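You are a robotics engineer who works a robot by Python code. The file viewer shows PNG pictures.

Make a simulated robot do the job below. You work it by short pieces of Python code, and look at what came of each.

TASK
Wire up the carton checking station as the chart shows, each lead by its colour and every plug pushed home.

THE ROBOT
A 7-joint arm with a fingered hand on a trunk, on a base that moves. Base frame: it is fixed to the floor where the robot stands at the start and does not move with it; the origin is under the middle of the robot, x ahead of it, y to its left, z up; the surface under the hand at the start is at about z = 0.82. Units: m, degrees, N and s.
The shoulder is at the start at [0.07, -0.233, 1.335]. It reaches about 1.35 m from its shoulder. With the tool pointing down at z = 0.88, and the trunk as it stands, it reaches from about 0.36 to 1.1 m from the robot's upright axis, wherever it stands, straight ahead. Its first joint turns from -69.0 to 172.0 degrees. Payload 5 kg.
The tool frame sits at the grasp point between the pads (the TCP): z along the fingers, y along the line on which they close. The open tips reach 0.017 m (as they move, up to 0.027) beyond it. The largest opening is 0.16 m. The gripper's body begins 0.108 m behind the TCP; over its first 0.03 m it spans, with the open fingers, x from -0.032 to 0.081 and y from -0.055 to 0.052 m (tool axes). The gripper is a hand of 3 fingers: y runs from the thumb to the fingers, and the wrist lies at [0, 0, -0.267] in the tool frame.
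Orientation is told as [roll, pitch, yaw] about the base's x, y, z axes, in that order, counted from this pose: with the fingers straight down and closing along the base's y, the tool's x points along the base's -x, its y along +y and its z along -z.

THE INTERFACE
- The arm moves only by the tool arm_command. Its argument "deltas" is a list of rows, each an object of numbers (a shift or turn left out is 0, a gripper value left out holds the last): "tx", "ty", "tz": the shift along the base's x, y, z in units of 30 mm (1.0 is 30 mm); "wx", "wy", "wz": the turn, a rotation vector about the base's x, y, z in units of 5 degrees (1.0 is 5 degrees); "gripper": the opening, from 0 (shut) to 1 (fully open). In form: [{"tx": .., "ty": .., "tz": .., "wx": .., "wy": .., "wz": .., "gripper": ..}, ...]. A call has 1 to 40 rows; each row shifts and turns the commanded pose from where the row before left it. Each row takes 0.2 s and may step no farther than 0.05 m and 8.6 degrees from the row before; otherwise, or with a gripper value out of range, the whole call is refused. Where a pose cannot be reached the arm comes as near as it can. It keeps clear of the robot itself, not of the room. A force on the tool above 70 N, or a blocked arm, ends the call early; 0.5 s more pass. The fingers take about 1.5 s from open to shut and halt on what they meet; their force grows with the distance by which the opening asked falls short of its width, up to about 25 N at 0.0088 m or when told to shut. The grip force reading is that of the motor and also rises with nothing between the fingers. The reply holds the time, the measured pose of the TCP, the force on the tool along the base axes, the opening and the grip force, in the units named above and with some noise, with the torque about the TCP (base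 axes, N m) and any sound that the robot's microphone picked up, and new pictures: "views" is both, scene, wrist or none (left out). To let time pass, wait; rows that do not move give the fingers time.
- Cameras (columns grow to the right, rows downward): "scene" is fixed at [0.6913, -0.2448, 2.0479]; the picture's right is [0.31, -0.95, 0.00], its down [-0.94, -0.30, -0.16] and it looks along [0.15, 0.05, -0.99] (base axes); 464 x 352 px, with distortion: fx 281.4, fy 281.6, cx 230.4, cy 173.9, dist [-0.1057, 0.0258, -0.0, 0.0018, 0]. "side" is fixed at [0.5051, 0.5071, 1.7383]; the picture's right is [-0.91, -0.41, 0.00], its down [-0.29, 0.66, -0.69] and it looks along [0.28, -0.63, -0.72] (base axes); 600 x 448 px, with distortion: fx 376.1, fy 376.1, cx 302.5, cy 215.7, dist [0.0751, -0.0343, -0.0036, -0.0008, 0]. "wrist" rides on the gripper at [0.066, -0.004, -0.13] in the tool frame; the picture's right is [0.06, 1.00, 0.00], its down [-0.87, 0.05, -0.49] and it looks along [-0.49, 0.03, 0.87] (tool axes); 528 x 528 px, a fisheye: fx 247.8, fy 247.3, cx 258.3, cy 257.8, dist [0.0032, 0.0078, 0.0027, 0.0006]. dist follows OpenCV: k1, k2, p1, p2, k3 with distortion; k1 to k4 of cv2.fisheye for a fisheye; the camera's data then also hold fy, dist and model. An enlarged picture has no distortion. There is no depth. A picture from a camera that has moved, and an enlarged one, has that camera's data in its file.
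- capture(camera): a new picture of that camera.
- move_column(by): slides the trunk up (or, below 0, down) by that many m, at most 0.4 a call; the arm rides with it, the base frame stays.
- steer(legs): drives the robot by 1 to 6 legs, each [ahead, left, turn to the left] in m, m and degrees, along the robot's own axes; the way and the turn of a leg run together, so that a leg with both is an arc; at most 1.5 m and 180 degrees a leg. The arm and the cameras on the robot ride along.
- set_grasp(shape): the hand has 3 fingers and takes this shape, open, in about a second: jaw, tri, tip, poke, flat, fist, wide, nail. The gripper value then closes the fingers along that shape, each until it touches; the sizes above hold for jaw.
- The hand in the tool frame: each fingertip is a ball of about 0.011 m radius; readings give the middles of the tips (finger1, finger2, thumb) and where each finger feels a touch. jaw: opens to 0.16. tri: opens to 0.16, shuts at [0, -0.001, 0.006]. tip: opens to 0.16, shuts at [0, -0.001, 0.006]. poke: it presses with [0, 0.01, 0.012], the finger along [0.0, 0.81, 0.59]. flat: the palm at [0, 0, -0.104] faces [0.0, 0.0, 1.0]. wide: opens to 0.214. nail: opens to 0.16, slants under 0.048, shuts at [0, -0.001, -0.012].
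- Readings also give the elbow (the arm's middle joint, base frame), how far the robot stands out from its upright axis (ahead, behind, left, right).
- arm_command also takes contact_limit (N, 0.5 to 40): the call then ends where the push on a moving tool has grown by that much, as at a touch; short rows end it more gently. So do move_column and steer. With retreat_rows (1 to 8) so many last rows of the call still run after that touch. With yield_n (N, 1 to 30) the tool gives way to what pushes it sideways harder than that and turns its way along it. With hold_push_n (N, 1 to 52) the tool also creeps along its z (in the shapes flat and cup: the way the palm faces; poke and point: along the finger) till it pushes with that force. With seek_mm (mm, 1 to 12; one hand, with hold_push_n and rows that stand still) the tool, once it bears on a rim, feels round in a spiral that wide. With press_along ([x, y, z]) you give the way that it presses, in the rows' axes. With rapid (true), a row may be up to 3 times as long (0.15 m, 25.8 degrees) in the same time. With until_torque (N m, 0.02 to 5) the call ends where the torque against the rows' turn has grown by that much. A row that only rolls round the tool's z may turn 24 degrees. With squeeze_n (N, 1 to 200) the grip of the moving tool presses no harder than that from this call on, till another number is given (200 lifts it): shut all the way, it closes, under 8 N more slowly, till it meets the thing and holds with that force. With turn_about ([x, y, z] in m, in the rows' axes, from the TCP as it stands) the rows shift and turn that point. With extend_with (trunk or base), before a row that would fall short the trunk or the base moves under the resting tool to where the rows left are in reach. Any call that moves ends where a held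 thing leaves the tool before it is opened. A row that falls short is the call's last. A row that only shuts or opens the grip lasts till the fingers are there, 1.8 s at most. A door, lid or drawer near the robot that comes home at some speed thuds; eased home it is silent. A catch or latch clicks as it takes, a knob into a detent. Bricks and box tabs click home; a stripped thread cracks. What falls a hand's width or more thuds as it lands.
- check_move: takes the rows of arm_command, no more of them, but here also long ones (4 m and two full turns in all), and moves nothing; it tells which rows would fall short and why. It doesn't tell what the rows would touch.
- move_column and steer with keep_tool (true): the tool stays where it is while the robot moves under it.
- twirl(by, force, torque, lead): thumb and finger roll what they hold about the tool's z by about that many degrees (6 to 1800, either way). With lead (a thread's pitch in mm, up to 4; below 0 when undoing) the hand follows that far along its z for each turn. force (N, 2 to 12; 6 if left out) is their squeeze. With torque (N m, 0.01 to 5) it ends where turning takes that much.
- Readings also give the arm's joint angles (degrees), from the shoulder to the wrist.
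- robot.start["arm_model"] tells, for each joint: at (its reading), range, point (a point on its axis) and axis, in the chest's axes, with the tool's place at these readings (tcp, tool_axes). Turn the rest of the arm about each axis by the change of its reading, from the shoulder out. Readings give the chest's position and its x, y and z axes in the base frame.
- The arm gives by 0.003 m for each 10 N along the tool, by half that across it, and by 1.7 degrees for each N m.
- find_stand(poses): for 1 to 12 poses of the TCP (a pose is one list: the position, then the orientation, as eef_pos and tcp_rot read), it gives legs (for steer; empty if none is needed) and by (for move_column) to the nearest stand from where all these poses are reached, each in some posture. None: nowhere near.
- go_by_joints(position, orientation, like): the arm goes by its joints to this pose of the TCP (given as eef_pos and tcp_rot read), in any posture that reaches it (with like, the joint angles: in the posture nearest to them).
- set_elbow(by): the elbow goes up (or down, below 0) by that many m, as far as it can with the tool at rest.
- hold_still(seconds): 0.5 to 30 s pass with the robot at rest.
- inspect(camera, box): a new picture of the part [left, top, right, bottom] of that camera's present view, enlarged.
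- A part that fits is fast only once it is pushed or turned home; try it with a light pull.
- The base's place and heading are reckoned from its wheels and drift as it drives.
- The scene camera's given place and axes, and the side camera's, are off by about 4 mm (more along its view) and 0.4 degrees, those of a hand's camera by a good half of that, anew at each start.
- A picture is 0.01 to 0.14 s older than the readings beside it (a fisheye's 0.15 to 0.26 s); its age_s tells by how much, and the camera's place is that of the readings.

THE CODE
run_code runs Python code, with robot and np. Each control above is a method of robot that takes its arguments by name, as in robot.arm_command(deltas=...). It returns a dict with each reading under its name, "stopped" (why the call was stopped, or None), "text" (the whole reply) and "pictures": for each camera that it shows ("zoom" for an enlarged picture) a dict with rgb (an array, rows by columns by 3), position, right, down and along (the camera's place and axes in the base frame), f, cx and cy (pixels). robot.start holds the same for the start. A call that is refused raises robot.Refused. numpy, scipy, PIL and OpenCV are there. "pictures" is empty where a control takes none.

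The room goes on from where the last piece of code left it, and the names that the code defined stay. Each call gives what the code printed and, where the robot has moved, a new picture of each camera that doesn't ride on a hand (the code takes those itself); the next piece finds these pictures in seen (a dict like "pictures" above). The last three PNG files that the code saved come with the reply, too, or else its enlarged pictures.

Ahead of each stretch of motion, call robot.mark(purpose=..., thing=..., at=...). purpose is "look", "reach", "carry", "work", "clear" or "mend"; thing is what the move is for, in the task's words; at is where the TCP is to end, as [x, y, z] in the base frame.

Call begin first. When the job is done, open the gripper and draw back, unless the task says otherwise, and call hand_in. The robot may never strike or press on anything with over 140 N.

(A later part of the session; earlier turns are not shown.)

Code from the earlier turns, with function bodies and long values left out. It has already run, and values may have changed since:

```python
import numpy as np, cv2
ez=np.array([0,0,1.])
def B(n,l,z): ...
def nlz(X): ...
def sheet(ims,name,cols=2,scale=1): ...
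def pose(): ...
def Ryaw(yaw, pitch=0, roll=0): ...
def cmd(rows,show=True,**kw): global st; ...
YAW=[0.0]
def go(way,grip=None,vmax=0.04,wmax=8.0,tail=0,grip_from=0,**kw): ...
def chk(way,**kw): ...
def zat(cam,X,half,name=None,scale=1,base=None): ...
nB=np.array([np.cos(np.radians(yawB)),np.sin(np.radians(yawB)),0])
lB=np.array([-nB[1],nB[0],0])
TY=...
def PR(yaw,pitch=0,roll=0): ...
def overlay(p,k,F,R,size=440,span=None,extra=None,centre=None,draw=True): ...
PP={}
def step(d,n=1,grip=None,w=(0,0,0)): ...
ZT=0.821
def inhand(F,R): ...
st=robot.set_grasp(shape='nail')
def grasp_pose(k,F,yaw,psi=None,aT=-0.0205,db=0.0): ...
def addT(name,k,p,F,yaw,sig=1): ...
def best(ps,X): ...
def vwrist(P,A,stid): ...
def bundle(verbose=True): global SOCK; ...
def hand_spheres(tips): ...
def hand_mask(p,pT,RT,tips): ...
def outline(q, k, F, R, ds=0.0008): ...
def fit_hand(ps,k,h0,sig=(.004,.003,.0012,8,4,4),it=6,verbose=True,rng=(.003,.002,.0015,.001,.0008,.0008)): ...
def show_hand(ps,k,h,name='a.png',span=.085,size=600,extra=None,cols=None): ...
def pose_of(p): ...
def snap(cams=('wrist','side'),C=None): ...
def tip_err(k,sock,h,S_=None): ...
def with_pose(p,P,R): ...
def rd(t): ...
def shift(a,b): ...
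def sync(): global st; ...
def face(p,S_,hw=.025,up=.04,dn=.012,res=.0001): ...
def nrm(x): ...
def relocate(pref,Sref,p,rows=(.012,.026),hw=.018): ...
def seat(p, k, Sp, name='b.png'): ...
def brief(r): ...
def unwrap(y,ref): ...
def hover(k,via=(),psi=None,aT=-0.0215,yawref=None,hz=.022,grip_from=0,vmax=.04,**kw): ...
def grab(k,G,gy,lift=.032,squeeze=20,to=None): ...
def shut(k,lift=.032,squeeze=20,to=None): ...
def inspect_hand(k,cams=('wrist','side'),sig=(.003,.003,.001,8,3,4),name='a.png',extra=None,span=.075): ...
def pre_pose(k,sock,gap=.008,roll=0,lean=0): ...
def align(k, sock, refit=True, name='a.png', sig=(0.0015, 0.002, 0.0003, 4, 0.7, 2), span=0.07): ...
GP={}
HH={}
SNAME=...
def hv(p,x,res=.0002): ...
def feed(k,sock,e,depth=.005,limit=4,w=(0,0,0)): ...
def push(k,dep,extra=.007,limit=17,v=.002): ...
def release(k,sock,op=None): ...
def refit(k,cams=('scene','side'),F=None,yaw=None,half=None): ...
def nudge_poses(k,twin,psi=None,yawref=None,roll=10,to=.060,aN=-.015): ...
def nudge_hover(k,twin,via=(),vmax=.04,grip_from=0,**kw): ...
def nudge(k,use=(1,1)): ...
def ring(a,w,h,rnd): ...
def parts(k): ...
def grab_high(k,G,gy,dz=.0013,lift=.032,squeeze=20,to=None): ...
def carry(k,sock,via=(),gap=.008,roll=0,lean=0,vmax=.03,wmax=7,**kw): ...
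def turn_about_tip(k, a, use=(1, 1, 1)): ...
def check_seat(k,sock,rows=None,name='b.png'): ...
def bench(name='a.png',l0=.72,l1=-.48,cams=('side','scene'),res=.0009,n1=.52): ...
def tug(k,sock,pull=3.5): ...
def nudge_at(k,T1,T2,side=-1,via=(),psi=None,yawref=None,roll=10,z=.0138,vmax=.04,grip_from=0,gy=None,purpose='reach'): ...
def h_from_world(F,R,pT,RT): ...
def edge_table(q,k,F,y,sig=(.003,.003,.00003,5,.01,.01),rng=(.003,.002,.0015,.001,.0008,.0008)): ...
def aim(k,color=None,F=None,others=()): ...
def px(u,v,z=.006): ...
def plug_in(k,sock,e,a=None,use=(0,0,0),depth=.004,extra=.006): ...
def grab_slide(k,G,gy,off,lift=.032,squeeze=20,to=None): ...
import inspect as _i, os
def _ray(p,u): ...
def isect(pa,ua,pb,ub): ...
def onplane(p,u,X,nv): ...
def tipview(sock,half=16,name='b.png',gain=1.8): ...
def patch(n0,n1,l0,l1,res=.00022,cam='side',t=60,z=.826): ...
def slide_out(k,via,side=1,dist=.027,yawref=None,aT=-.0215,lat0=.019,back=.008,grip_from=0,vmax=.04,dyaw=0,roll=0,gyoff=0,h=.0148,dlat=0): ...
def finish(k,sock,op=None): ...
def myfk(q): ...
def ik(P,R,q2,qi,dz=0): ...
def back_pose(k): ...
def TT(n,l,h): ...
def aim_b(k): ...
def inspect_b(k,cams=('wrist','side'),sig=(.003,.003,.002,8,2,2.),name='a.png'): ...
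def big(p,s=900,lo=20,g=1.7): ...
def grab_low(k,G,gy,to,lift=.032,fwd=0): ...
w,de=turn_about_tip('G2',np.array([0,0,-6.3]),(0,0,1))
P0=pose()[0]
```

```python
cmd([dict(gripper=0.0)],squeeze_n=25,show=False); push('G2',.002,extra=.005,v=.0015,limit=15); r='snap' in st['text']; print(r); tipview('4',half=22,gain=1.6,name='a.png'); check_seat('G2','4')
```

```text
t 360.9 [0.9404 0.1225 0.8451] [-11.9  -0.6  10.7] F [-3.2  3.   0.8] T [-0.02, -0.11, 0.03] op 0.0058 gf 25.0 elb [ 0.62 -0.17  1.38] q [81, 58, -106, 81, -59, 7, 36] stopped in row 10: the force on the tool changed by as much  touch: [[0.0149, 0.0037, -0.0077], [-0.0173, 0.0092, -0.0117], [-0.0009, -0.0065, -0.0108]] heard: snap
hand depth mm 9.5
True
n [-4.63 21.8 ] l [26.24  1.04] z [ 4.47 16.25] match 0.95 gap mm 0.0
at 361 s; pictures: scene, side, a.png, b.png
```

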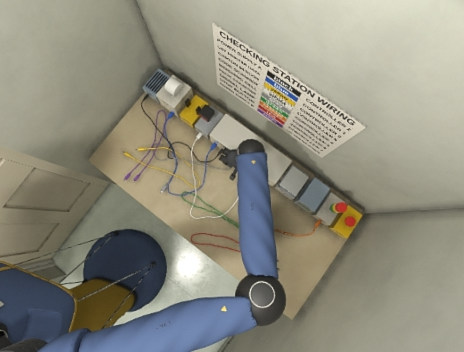

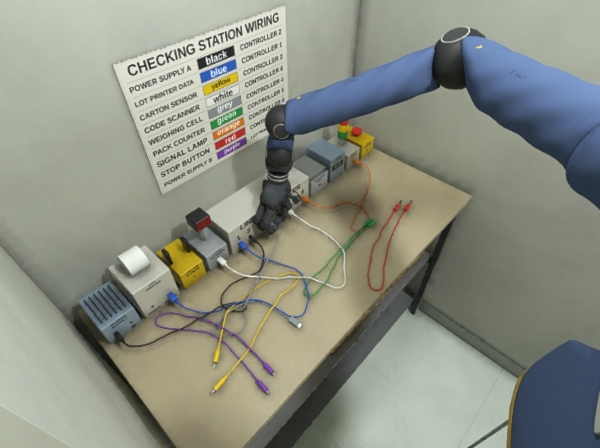

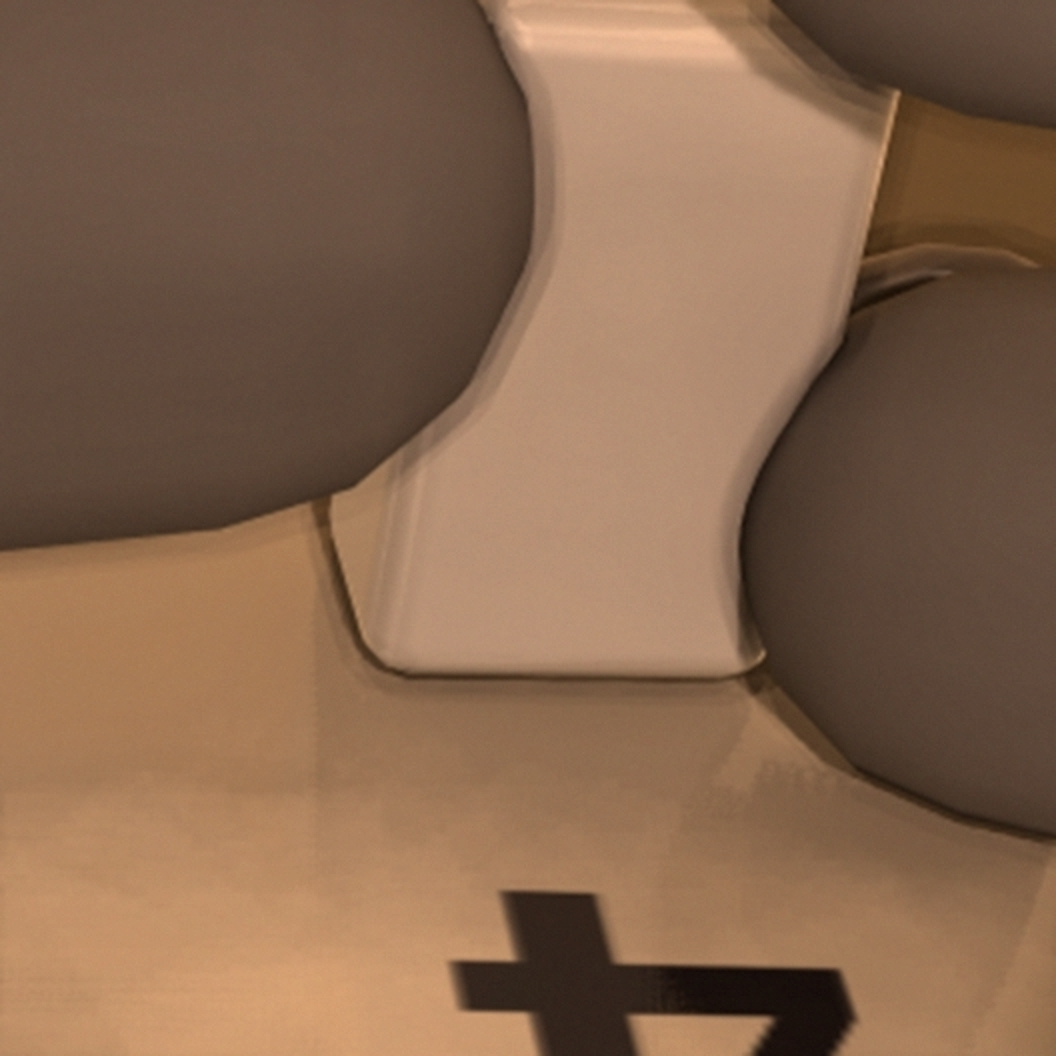

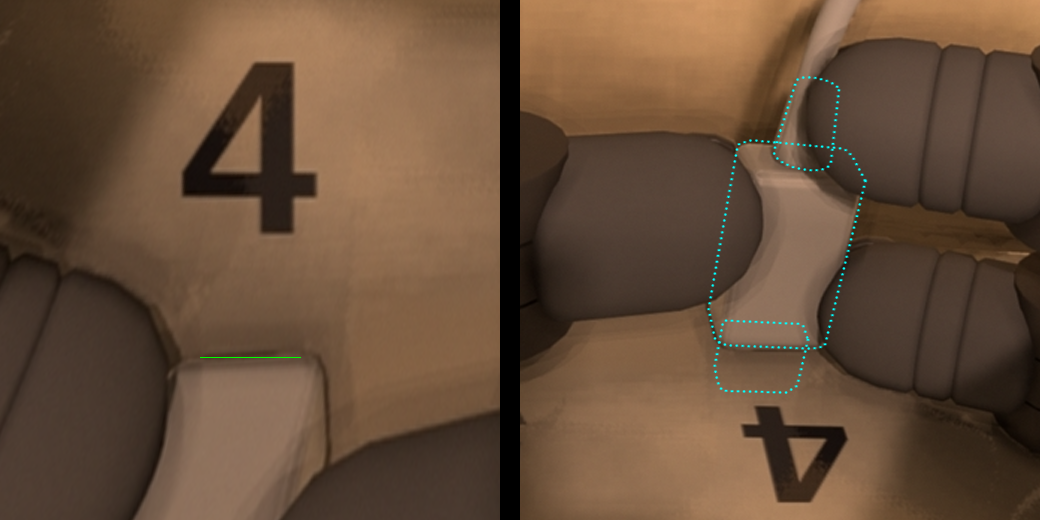

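```python
os.remove('a.png')
if finish('G2','4',op=.02): os.remove('c.png'); bench('a.png')
```

```text
t 361.8 [0.9403 0.1225 0.8452] [-12.   -0.5  10.8] F [-0.3  2.4 -0.1] T [-0.01, -0.08, 0.01] op 0.0058 gf 25.0 elb [ 0.62 -0.17  1.38] q [81, 58, -106, 81, -59, 7, 36]  touch: [[0.0157, 0.005, -0.0077], [-0.0164, 0.0093, -0.0113], [-0.0004, -0.0064, -0.0098]]
t 362.7 [0.9402 0.1226 0.8455] [-12.1  -0.4  10.8] F [ 4.8  1.7 -1.9] T [-0.03, 0.0, 0.06] op 0.0061 gf 25.0 elb [ 0.62 -0.17  1.38] q [81, 58, -106, 81, -60, 7, 36]  touch: [[0.0143, 0.0042, -0.0081], [-0.0153, 0.0087, -0.01], [-0.0013, -0.0072, -0.0096]]
match 0.95 gap mm 0.8
t 364.6 [0.938  0.1215 0.8453] [-12.2  -0.6  10.7] F [-0.1  0.8 -0.4] T [-0.01, -0.06, -0.11] op 0.0211 gf 0.1 elb [ 0.62 -0.17  1.38] q [81, 58, -106, 81, -59, 7, 36]  touch: [-, -, [-0.0142, -0.0691, -0.0573]]
at 365 s; pictures: scene, side, a.png
```

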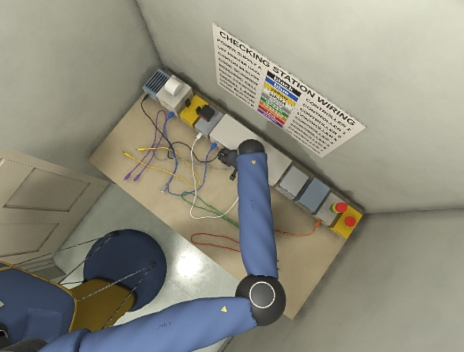

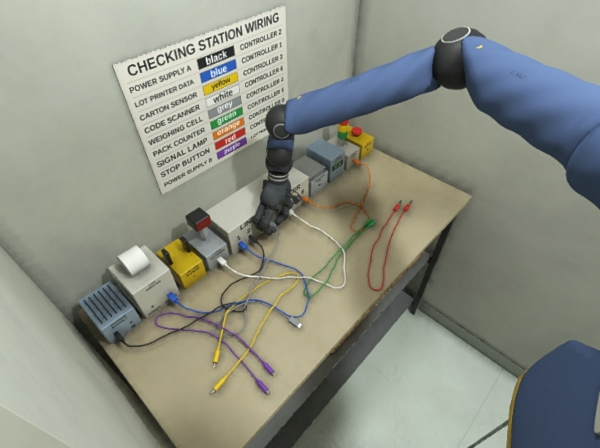

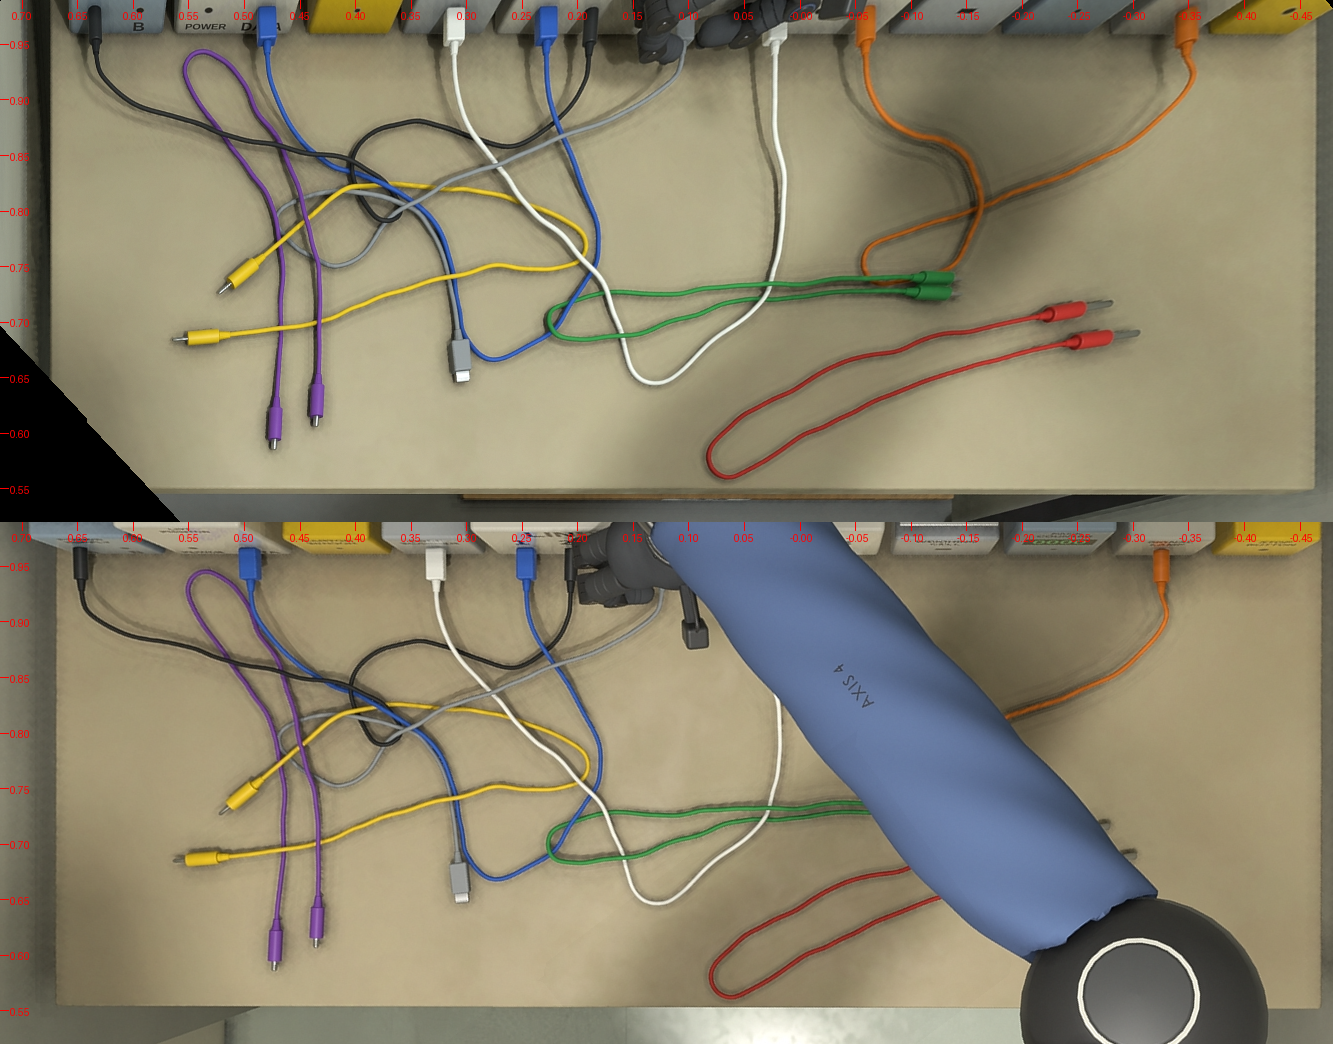

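```python
tipview('4',half=22,gain=1.6,name='a.png'); check_seat('G2','4')
```

```text
n [-4.53 21.69] l [26.09  0.94] z [ 4.53 16.16] match 0.96 gap mm 0.8
at 365 s; pictures: a.png, b.png
```

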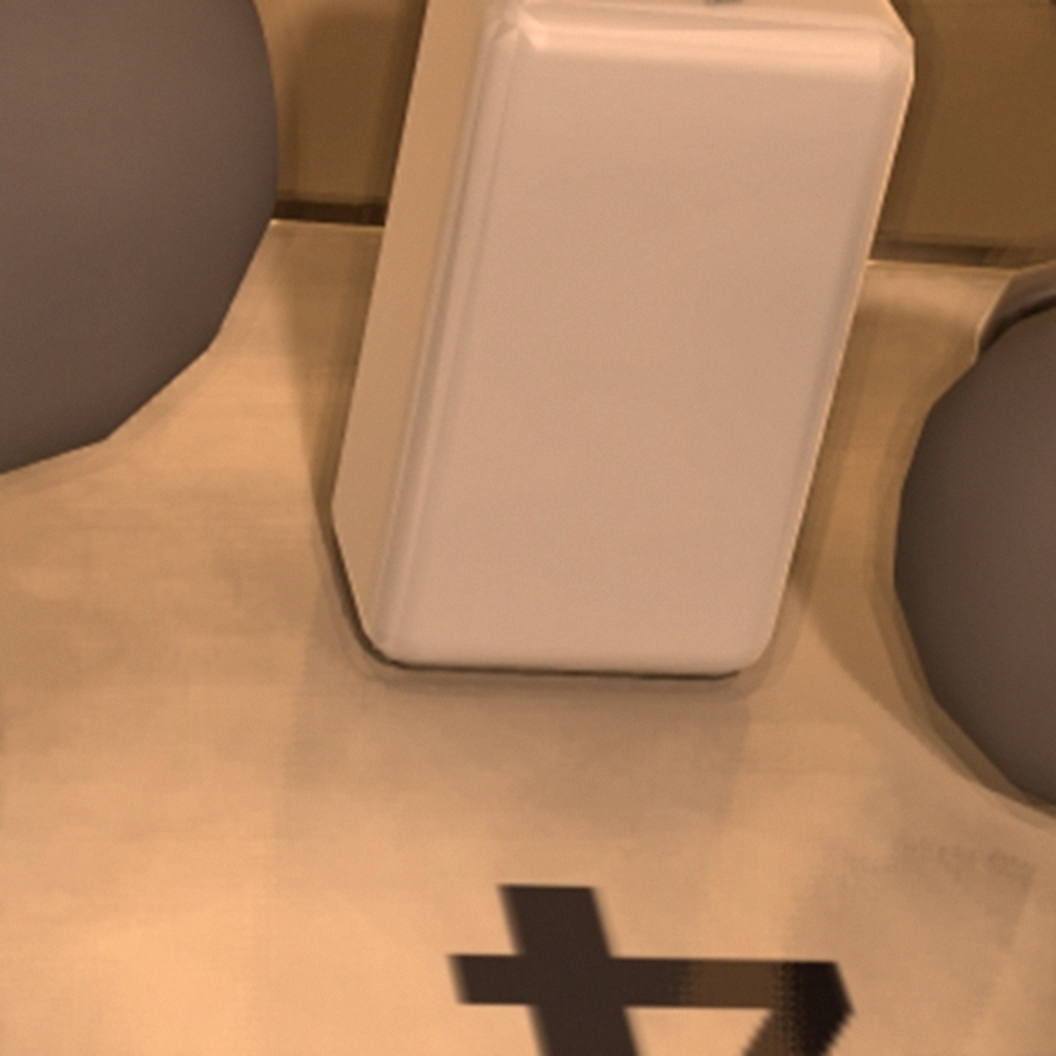

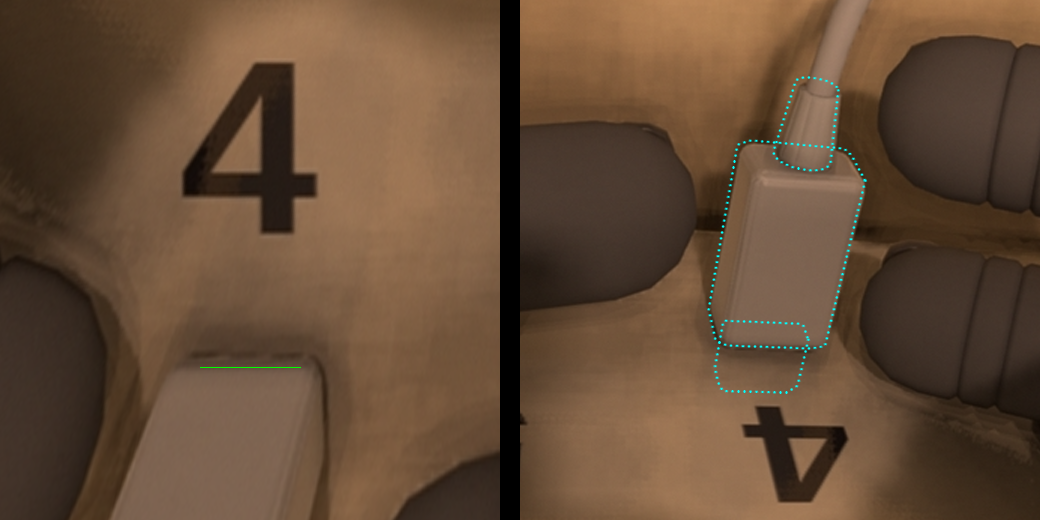

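```python
os.remove('b.png')
img=np.array(patch(.64,.86,.02,-.33,t=80,res=.00025)); p=zat('side',B(.735,-.115,.826),12)
sheet([img,big(p,900,10,1.2)],'a.png',cols=1)
```

```text
at 365 s; pictures: a.png
```

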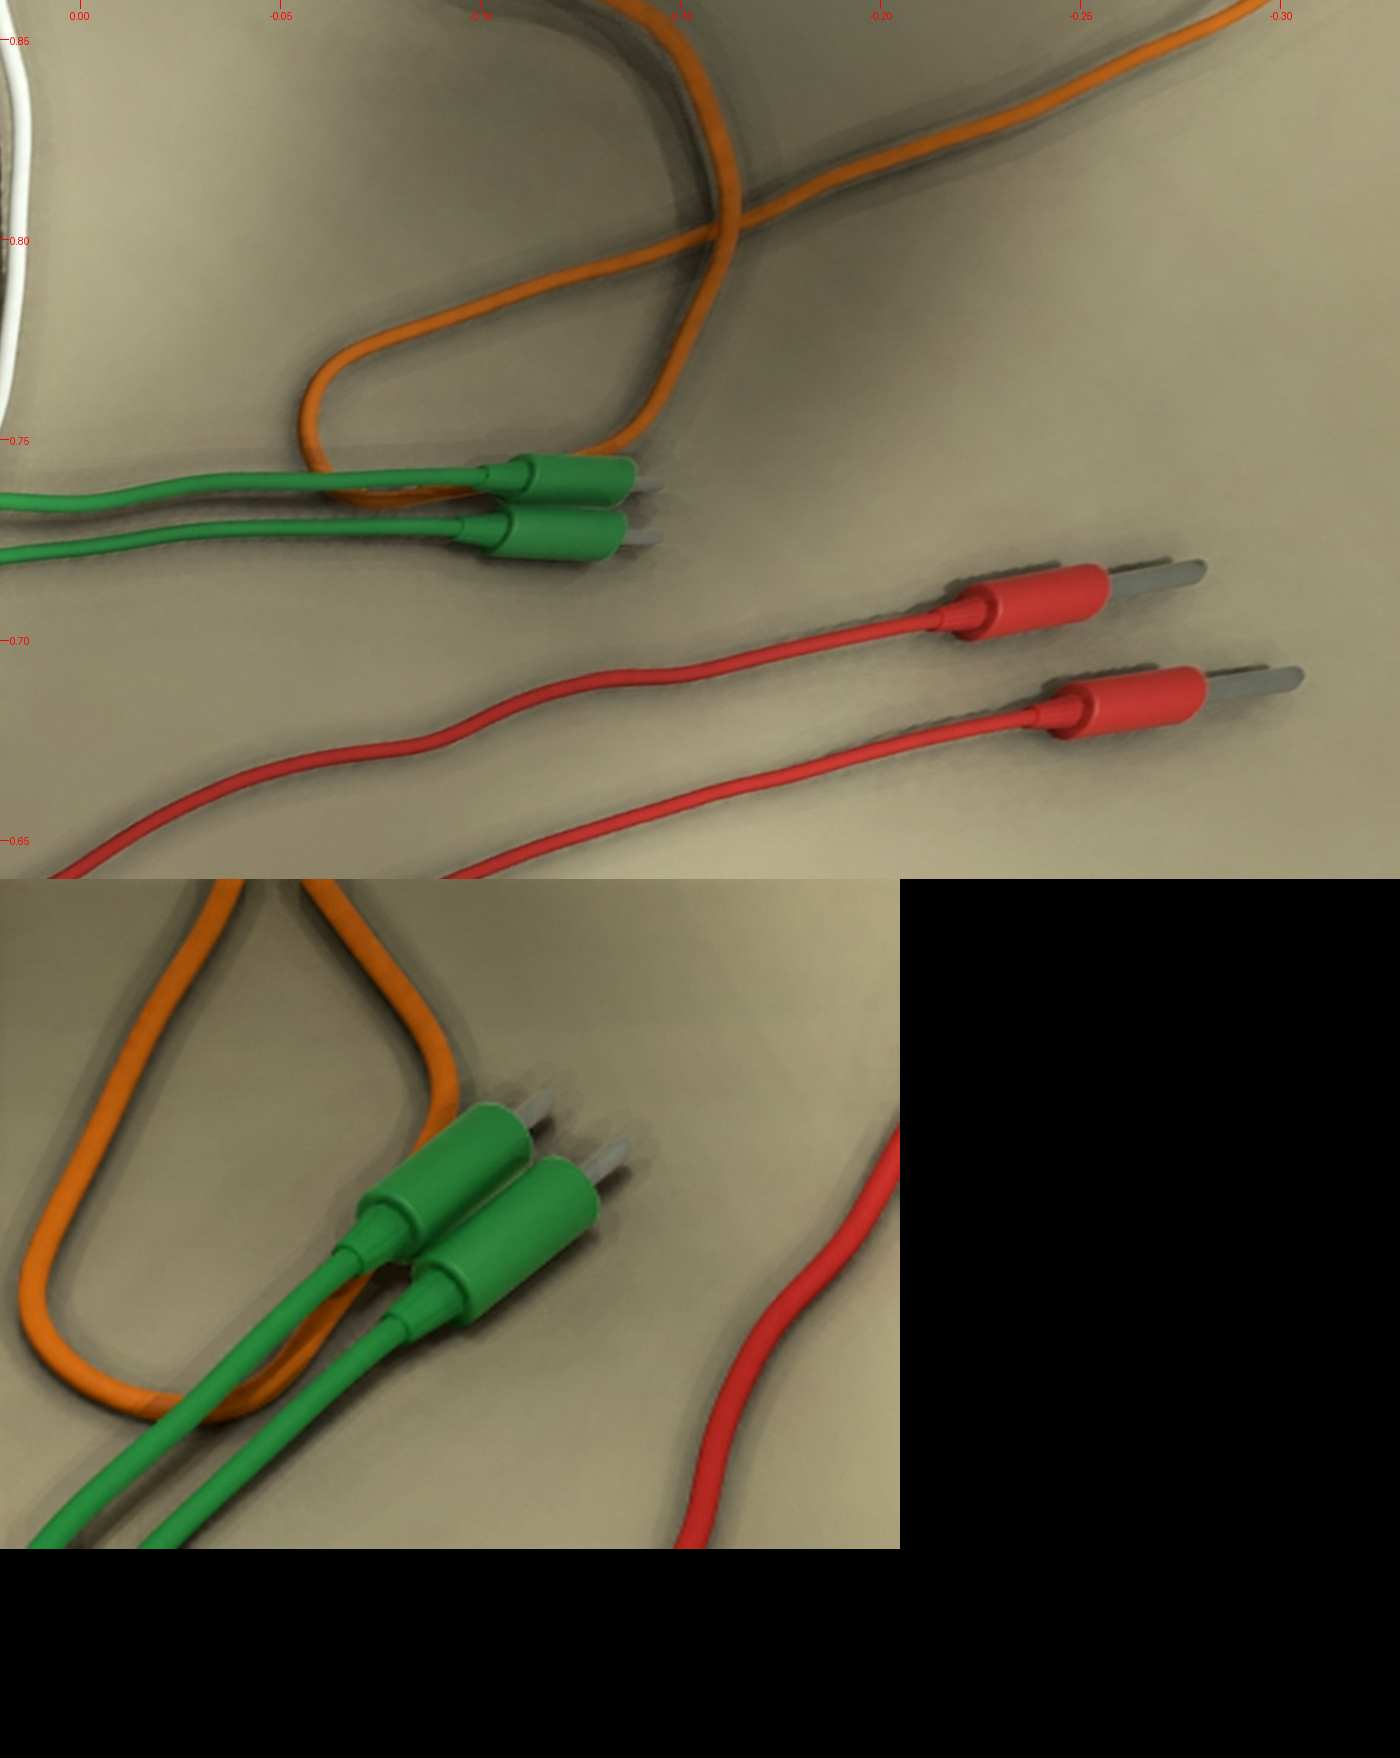

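```python
os.remove('a.png')
PP['N2']=(B(.726,-.134,ZT+.0055),-109.); PP['N1']=(B(.7368,-.1335,ZT+.0095),-110.)
An=(-109,6,0); Rn=Ryaw(*An); tipF=np.array([-.015,.0407,-.003])
def TF(n,l,h,A=An): return B(n,l,ZT+h)-Ryaw(*A)@tipF
P,R=pose(); y0=YAW[0]
way=[(P+ez*.012-nB*.008,(y0,0,10)),(P+ez*.045-nB*.022,(y0-4,0,7)),(B(.78,-.03,.895),(-70,2,0)),(TF(.7305,-.121,.062),An),(TF(.7305,-.121,.036),An)]
chk(way)
robot.mark(purpose='reach',thing='green lead plug',at=B(.735,-.11,.825).tolist())
go(way,grip=.06,grip_from=3,tail=2); sync()
p=zat('wrist',B(.731,-.115,.828),70); q=with_pose(p,pose()[0],pose_of(p)[1]); ps_=zat('side',B(.731,-.115,.828),14)
sh=[]
for k in ('N1','N2'):
    sh+= [overlay(q,k,PP[k][0],PR(PP[k][1]),size=500,span=.07),overlay(ps_,k,PP[k][0],PR(PP[k][1]),size=500,span=.07)]
sheet(sh,'a.png',cols=2); print(nlz(pose()[0]+pose()[1]@np.array(st['fingertips'][1])))
```

```text
15 rows; every row is in reach
t 368.3 [ 0.6899 -0.1068  0.8535] [-108.5    6.    -0.4] F [-0.1  0.2 -0.3] T [0.0, 0.0, 0.01] op 0.0597 gf 0.0 elb [ 0.38 -0.36  1.42] q [71, 90, -101, 108, -59, -4, 124] 
[ 0.7301 -0.1218  0.8558]
at 368 s; pictures: scene, side, a.png
```

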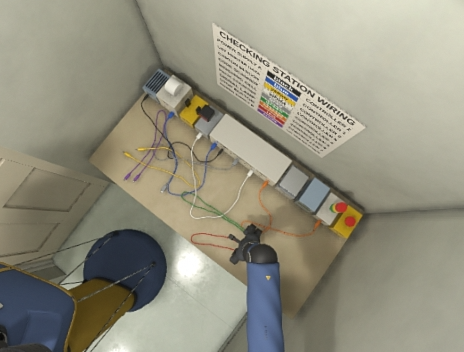

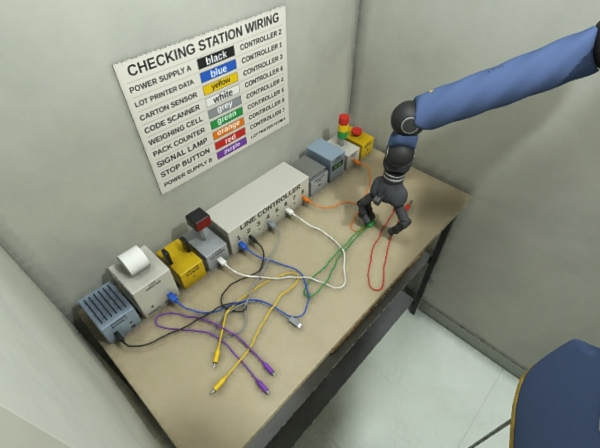

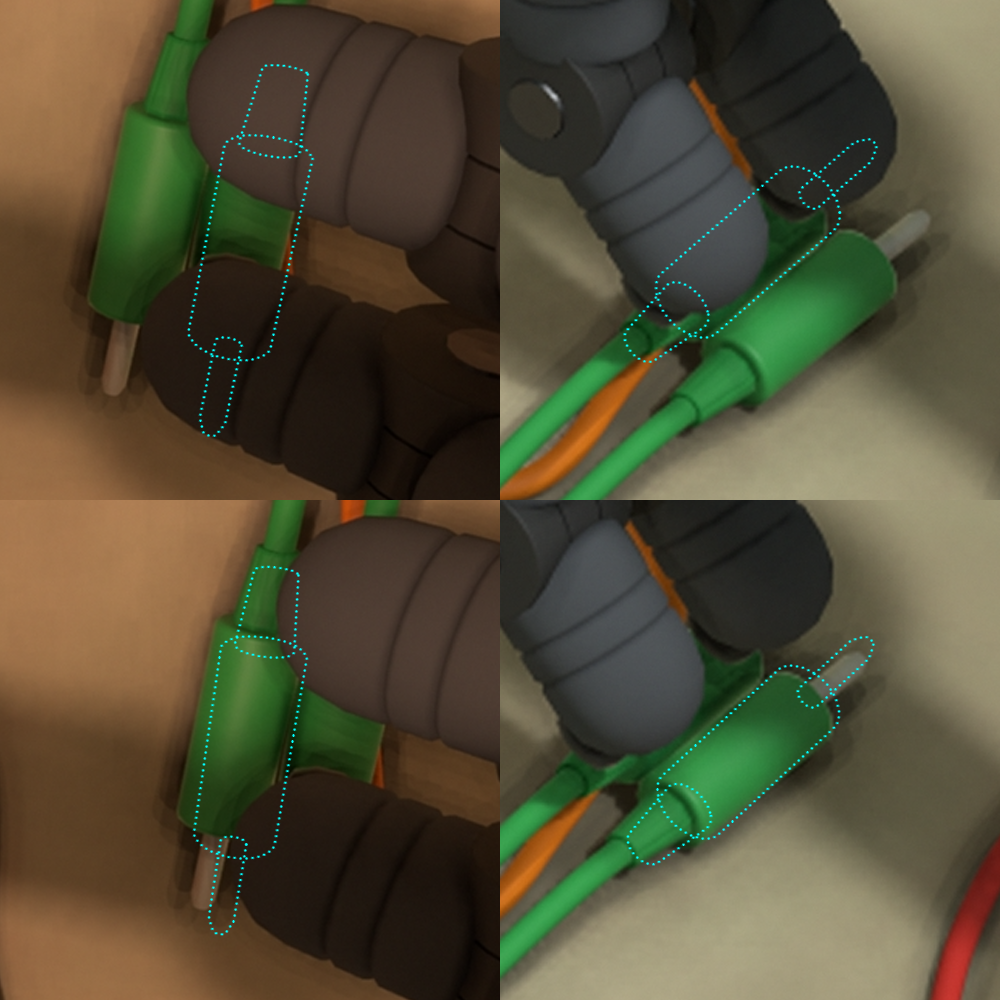

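```python
TY['N']['w']=TY['N']['h']=.012
go([(TF(.7292,-.119,.0275),An),(TF(.7257,-.119,.0245),An),(TF(.7225,-.119,.0218),An),(TF(.718,-.119,.0195),An)],vmax=.003,contact_limit=5); sync()
p=zat('wrist',B(.72,-.115,.828),90); ps_=zat('side',B(.72,-.115,.828),16); sheet([p['rgb'],ps_['rgb']],'a.png')
```

```text
t 370.6 [ 0.6766 -0.1043  0.839 ] [-108.9    5.9    0.3] F [-0.7 -0.   0.5] T [-0.01, 0.02, 0.0] op 0.0597 gf 0.1 elb [ 0.38 -0.36  1.42] q [70, 90, -102, 110, -56, -6, 125]
at 371 s; pictures: scene, side, a.png
```

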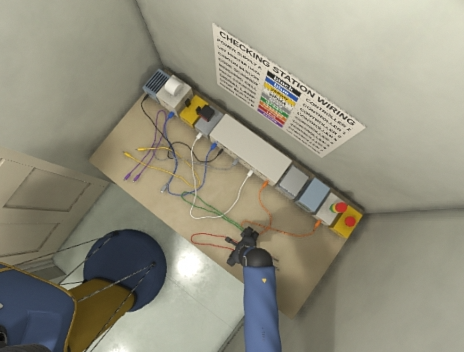

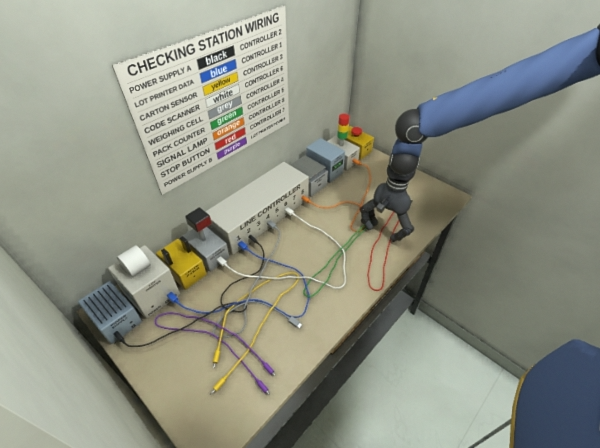

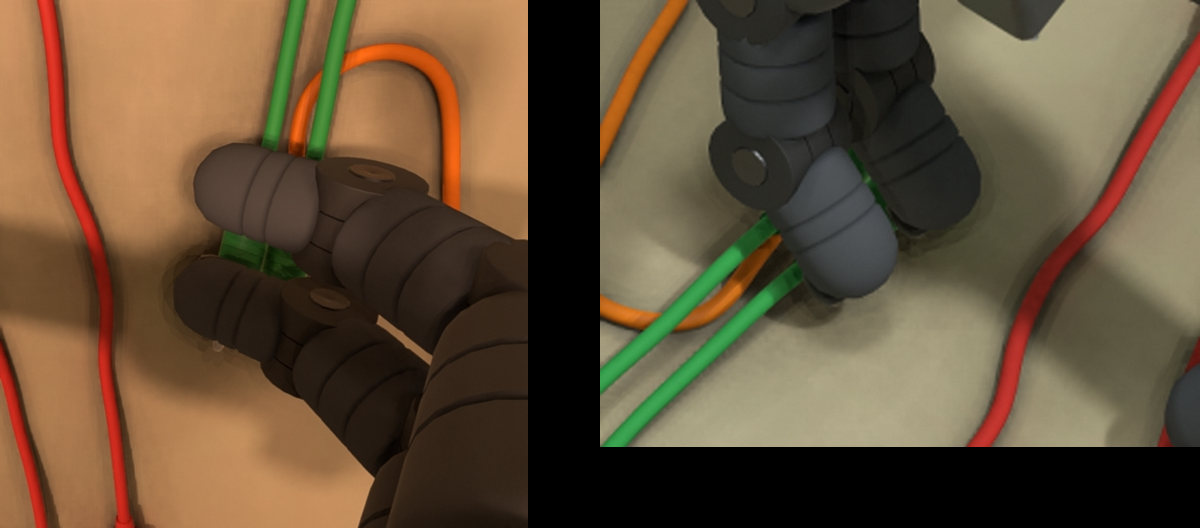

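```python
robot.mark(purpose='mend',thing='green lead plug',at=TF(.7305,-.119,.022).tolist())
go([(TF(.7195,-.119,.026),An),(TF(.7305,-.119,.029),An)],vmax=.006); sync()
cmd(step(-ez*.010,6),contact_limit=1.5); sync(); print(nlz(pose()[0]+pose()[1]@np.array(st['fingertips'][1])))
p=zat('wrist',B(.728,-.115,.828),70); ps_=zat('side',B(.728,-.115,.828),12); sheet([p['rgb'],ps_['rgb']],'a.png')
```

```text
t 371.8 [ 0.6896 -0.1028  0.8495] [-108.9    5.9    0.2] F [ 0.2  0.6 -0.1] T [-0.03, 0.0, 0.02] op 0.0597 gf 0.2 elb [ 0.39 -0.36  1.42] q [70, 89, -100, 109, -58, -5, 125] 
t 373.5 [ 0.6896 -0.1034  0.8421] [-108.9    5.9    0.4] F [0.  1.1 1.4] T [-0.04, -0.01, 0.04] op 0.0598 gf 0.0 elb [ 0.39 -0.35  1.42] q [70, 89, -101, 108, -57, -5, 125] stopped in row 6: the force on the tool changed by as much a touch: [-, [-0.0209, 0.038, 0.0087], -]
[ 0.7315 -0.119   0.845 ]
at 374 s; pictures: scene, side, a.png
```

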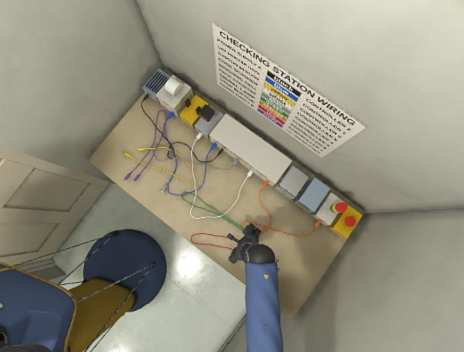

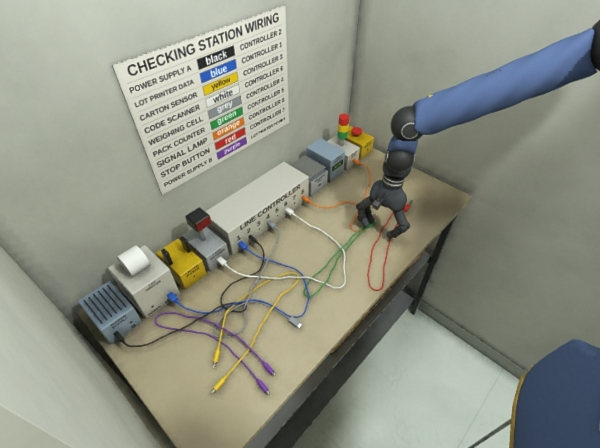

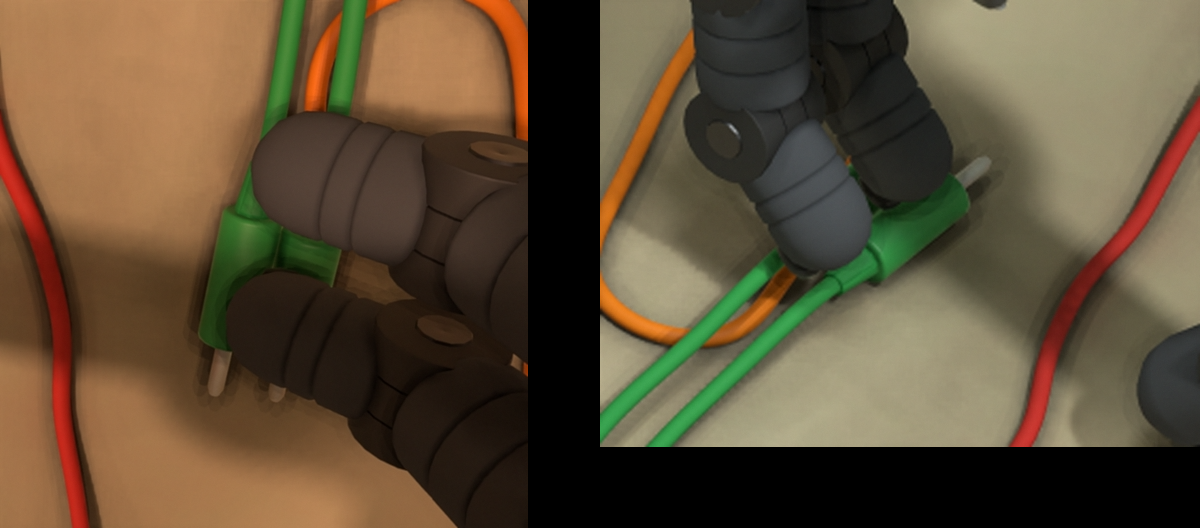

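```python
At=(-107,0,0); tipT=np.array([0,-.0368,-.005])
def TH(n,l,h,A=At): return B(n,l,ZT+h)-Ryaw(*A)@tipT
sync(); P=pose()[0]
robot.mark(purpose='reach',thing='green lead plug',at=B(.785,-.10,.82).tolist())
go([(P+ez*.012+nB*.004,(-108.5,5,0)),(TH(.7235,-.117,.037),At),(TH(.729,-.117,.031),At)],grip=.05,vmax=.02,tail=1); sync(); print(st['fingertips'])
cmd(step(-ez*.010,6),contact_limit=1.5); sync(); print(nlz(pose()[0]+pose()[1]@np.array(st['fingertips'][2])))
p=zat('wrist',B(.732,-.115,.828),70); ps_=zat('side',B(.732,-.115,.828),12); sheet([p['rgb'],ps_['rgb']],'a.png')
```

```text
t 375.2 [ 0.7651 -0.1166  0.8484] [-107.     0.2   -0.4] F [-0.5 -0.3  0.1] T [0.03, 0.0, 0.0] op 0.05 gf 0.0 elb [ 0.44 -0.33  1.39] q [71, 83, -97, 100, -65, -6, 123] 
[[0.015, 0.0341, -0.0094], [-0.0154, 0.0344, -0.01], [0.0, -0.0374, -0.0121]]
t 376.8 [ 0.7664 -0.1142  0.8368] [-107.     0.2   -0.4] F [-0.3  1.2 -0.2] T [-0.01, 0.02, 0.02] op 0.05 gf 0.0 elb [ 0.45 -0.32  1.4 ] q [70, 82, -97, 99, -64, -7, 123] 
[ 0.7287 -0.116   0.8485]
at 377 s; pictures: scene, side, a.png
```

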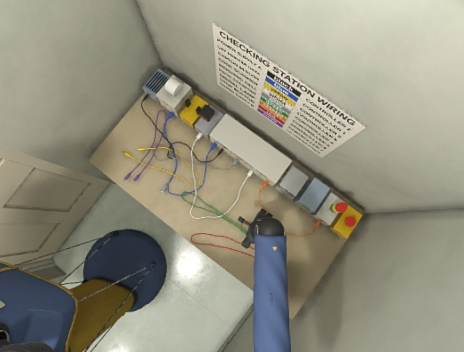

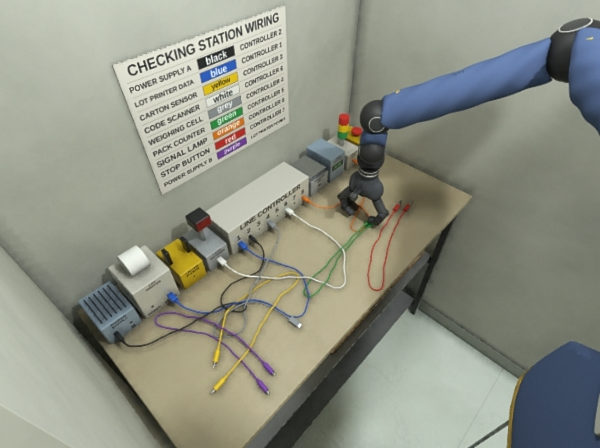

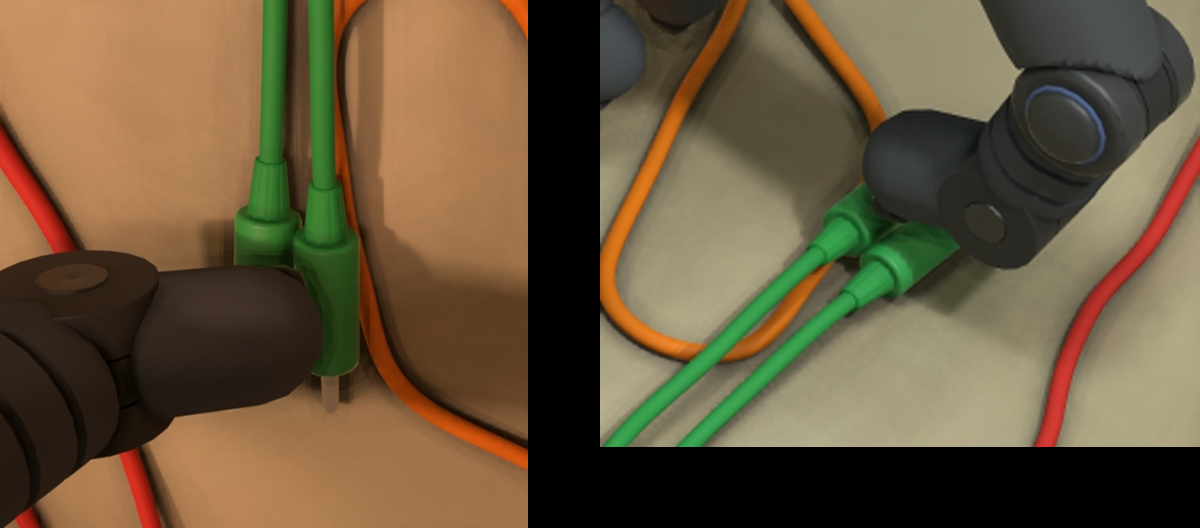

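```python
tipT=np.array([0,-.0419,-.0045])
go([(TH(.729,-.117,.031),At)],grip=.06,vmax=.005,tail=1); sync(); print(st['fingertips'])
cmd(step(-ez*.010,6),contact_limit=1.5); sync(); Tc=nlz(pose()[0]+pose()[1]@tipT); print(Tc)
p=zat('wrist',B(.732,-.115,.828),70); ps_=zat('side',B(.732,-.115,.828),12); sheet([p['rgb'],ps_['rgb']],'a.png')
```

```text
t 377.9 [ 0.77   -0.116   0.8484] [-106.9    0.3   -0.3] F [ 0.2  0.2 -0.7] T [0.01, -0.07, -0.03] op 0.0596 gf 0.1 elb [ 0.45 -0.32  1.4 ] q [71, 82, -96, 99, -65, -6, 123] 
[[0.0141, 0.0397, -0.0032], [-0.015, 0.0413, -0.003], [0.0001, -0.0422, -0.0029]]
t 379.6 [ 0.7694 -0.115   0.8414] [-106.9    0.3   -0.3] F [-0.5  0.2  0.2] T [-0.02, 0.0, 0.01] op 0.0596 gf 0.1 elb [ 0.45 -0.32  1.39] q [70, 82, -96, 99, -65, -7, 122] stopped in row 6: the force on the tool changed by as much a
[ 0.728  -0.1172  0.8461]
at 380 s; pictures: scene, side, a.png
```

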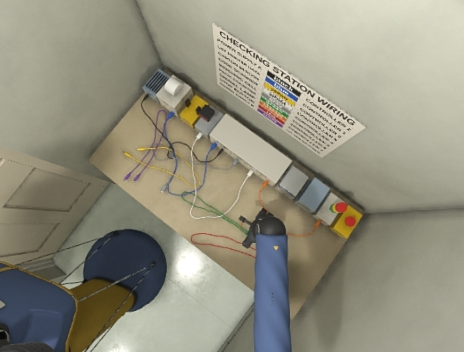

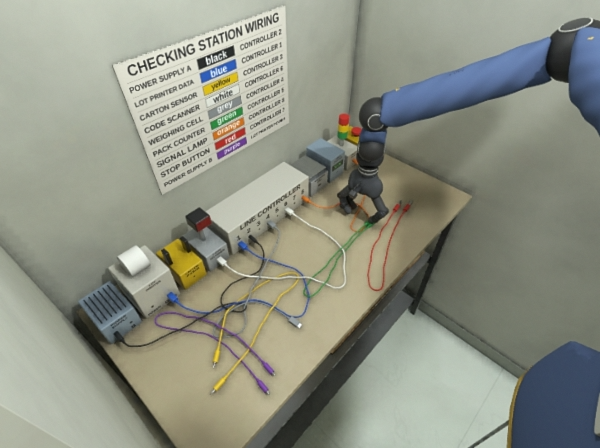

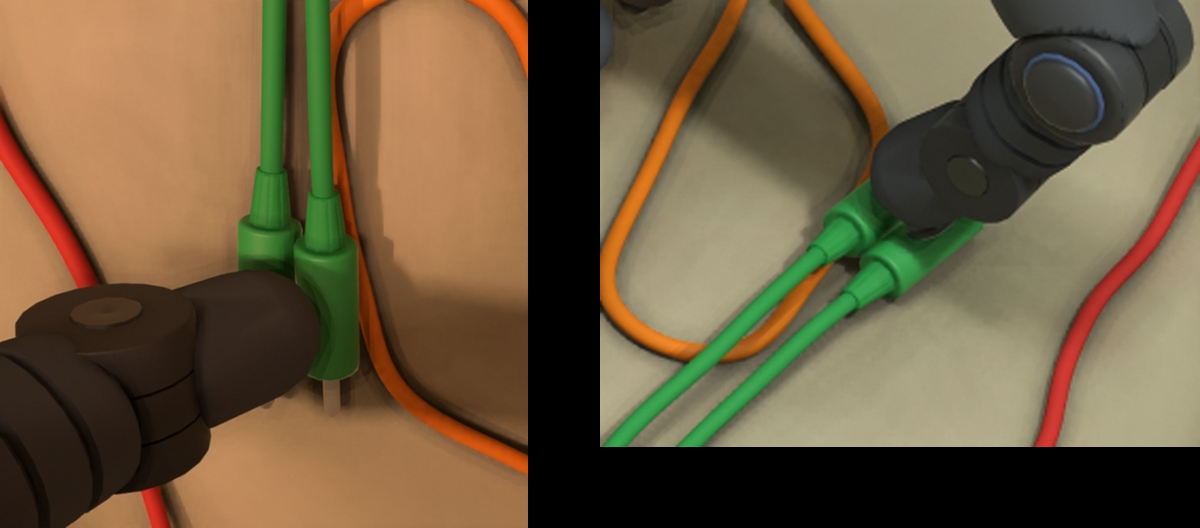

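```python
def TZ(n,l,z,yw=-107):
    A=(yw,0,0); X=B(n,l,0)-Ryaw(*A)@tipT; X[2]=z; return (X,A)
go([TZ(.732,-.117,.8412),TZ(.739,-.117,.840),TZ(.746,-.1165,.838),TZ(.756,-.115,.8365,-105)],vmax=.004,contact_limit=6); sync()
p=zat('wrist',B(.755,-.115,.828),90); ps_=zat('side',B(.755,-.115,.828),18); sheet([p['rgb'],ps_['rgb']],'a.png')
```

```text
t 381.9 [ 0.797  -0.1133  0.8373] [-104.9   -0.2    0.3] F [-0.7  0.6  3.4] T [0.03, 0.14, -0.01] op 0.0597 gf 0.0 elb [ 0.47 -0.31  1.39] q [70, 80, -96, 96, -65, -6, 119]  touch: [-, -, [-0.001, -0.0411, 0.0071]]
at 382 s; pictures: scene, side, a.png
```

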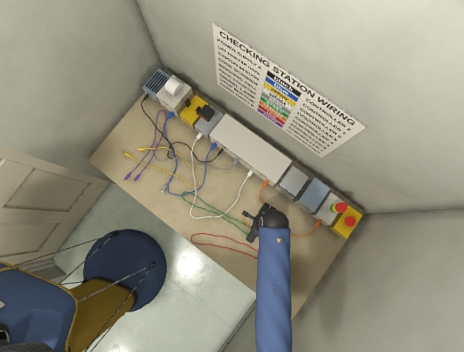

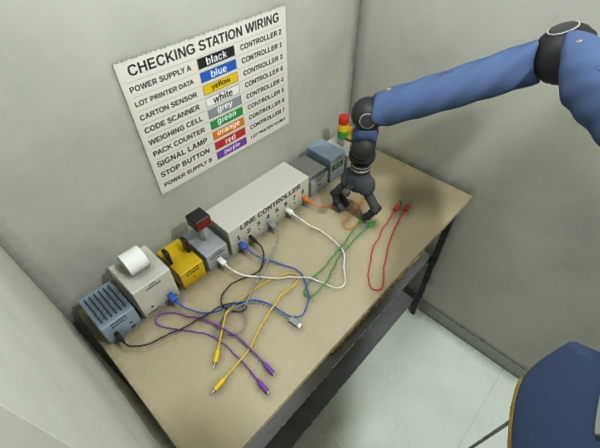

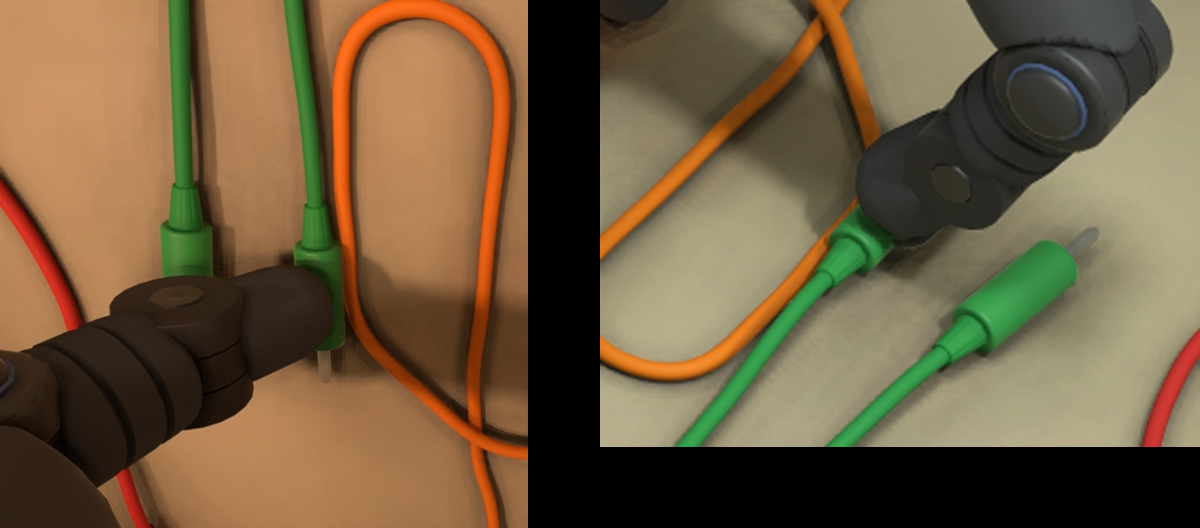

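```python
go([TZ(.78,-.111,.8372,-103),TZ(.806,-.104,.8372,-101)],vmax=.006,contact_limit=6); sync()
if not st['stopped']:
    P=pose()[0]; PP['N1']=(B(.814,-.117,ZT+.006),-92.); GP['N1']=(None,-.0232); G,gy=grasp_pose('N1',*PP['N1'],*GP['N1']); gy=unwrap(gy,-90)
    go([(P+ez*.012-nB*.004,(-100,0,0)),(G+ez*.026,(gy,0,0))],grip=.02,vmax=.012,wmax=5,tail=2,grip_from=1)
    G,gy=aim('N1')
```

```text
t 384.7 [ 0.8483 -0.0976  0.8374] [-101.    -0.2   -0.4] F [-1.   0.4  1.3] T [-0.03, 0.07, 0.02] op 0.0601 gf 0.0 elb [ 0.51 -0.28  1.37] q [71, 75, -95, 88, -67, -5, 114]  touch: [-, -, [0.0013, -0.0409, 0.0086]]
t 386.9 [ 0.8082 -0.094   0.8473] [-85.2   0.    0.4] F [-0.4  0.3 -0.1] T [0.0, -0.03, -0.01] op 0.0197 gf 0.0 elb [ 0.48 -0.31  1.38] q [71, 79, -94, 96, -66, -6, 101] 
plug [ 0.8144 -0.1265  0.827 ] -87.0 moved [ 9.2 -2.4] hand err a,b,z [-7.8  7.3 26.2] yaw err -5.3
at 387 s; pictures: scene, side, a.png
```

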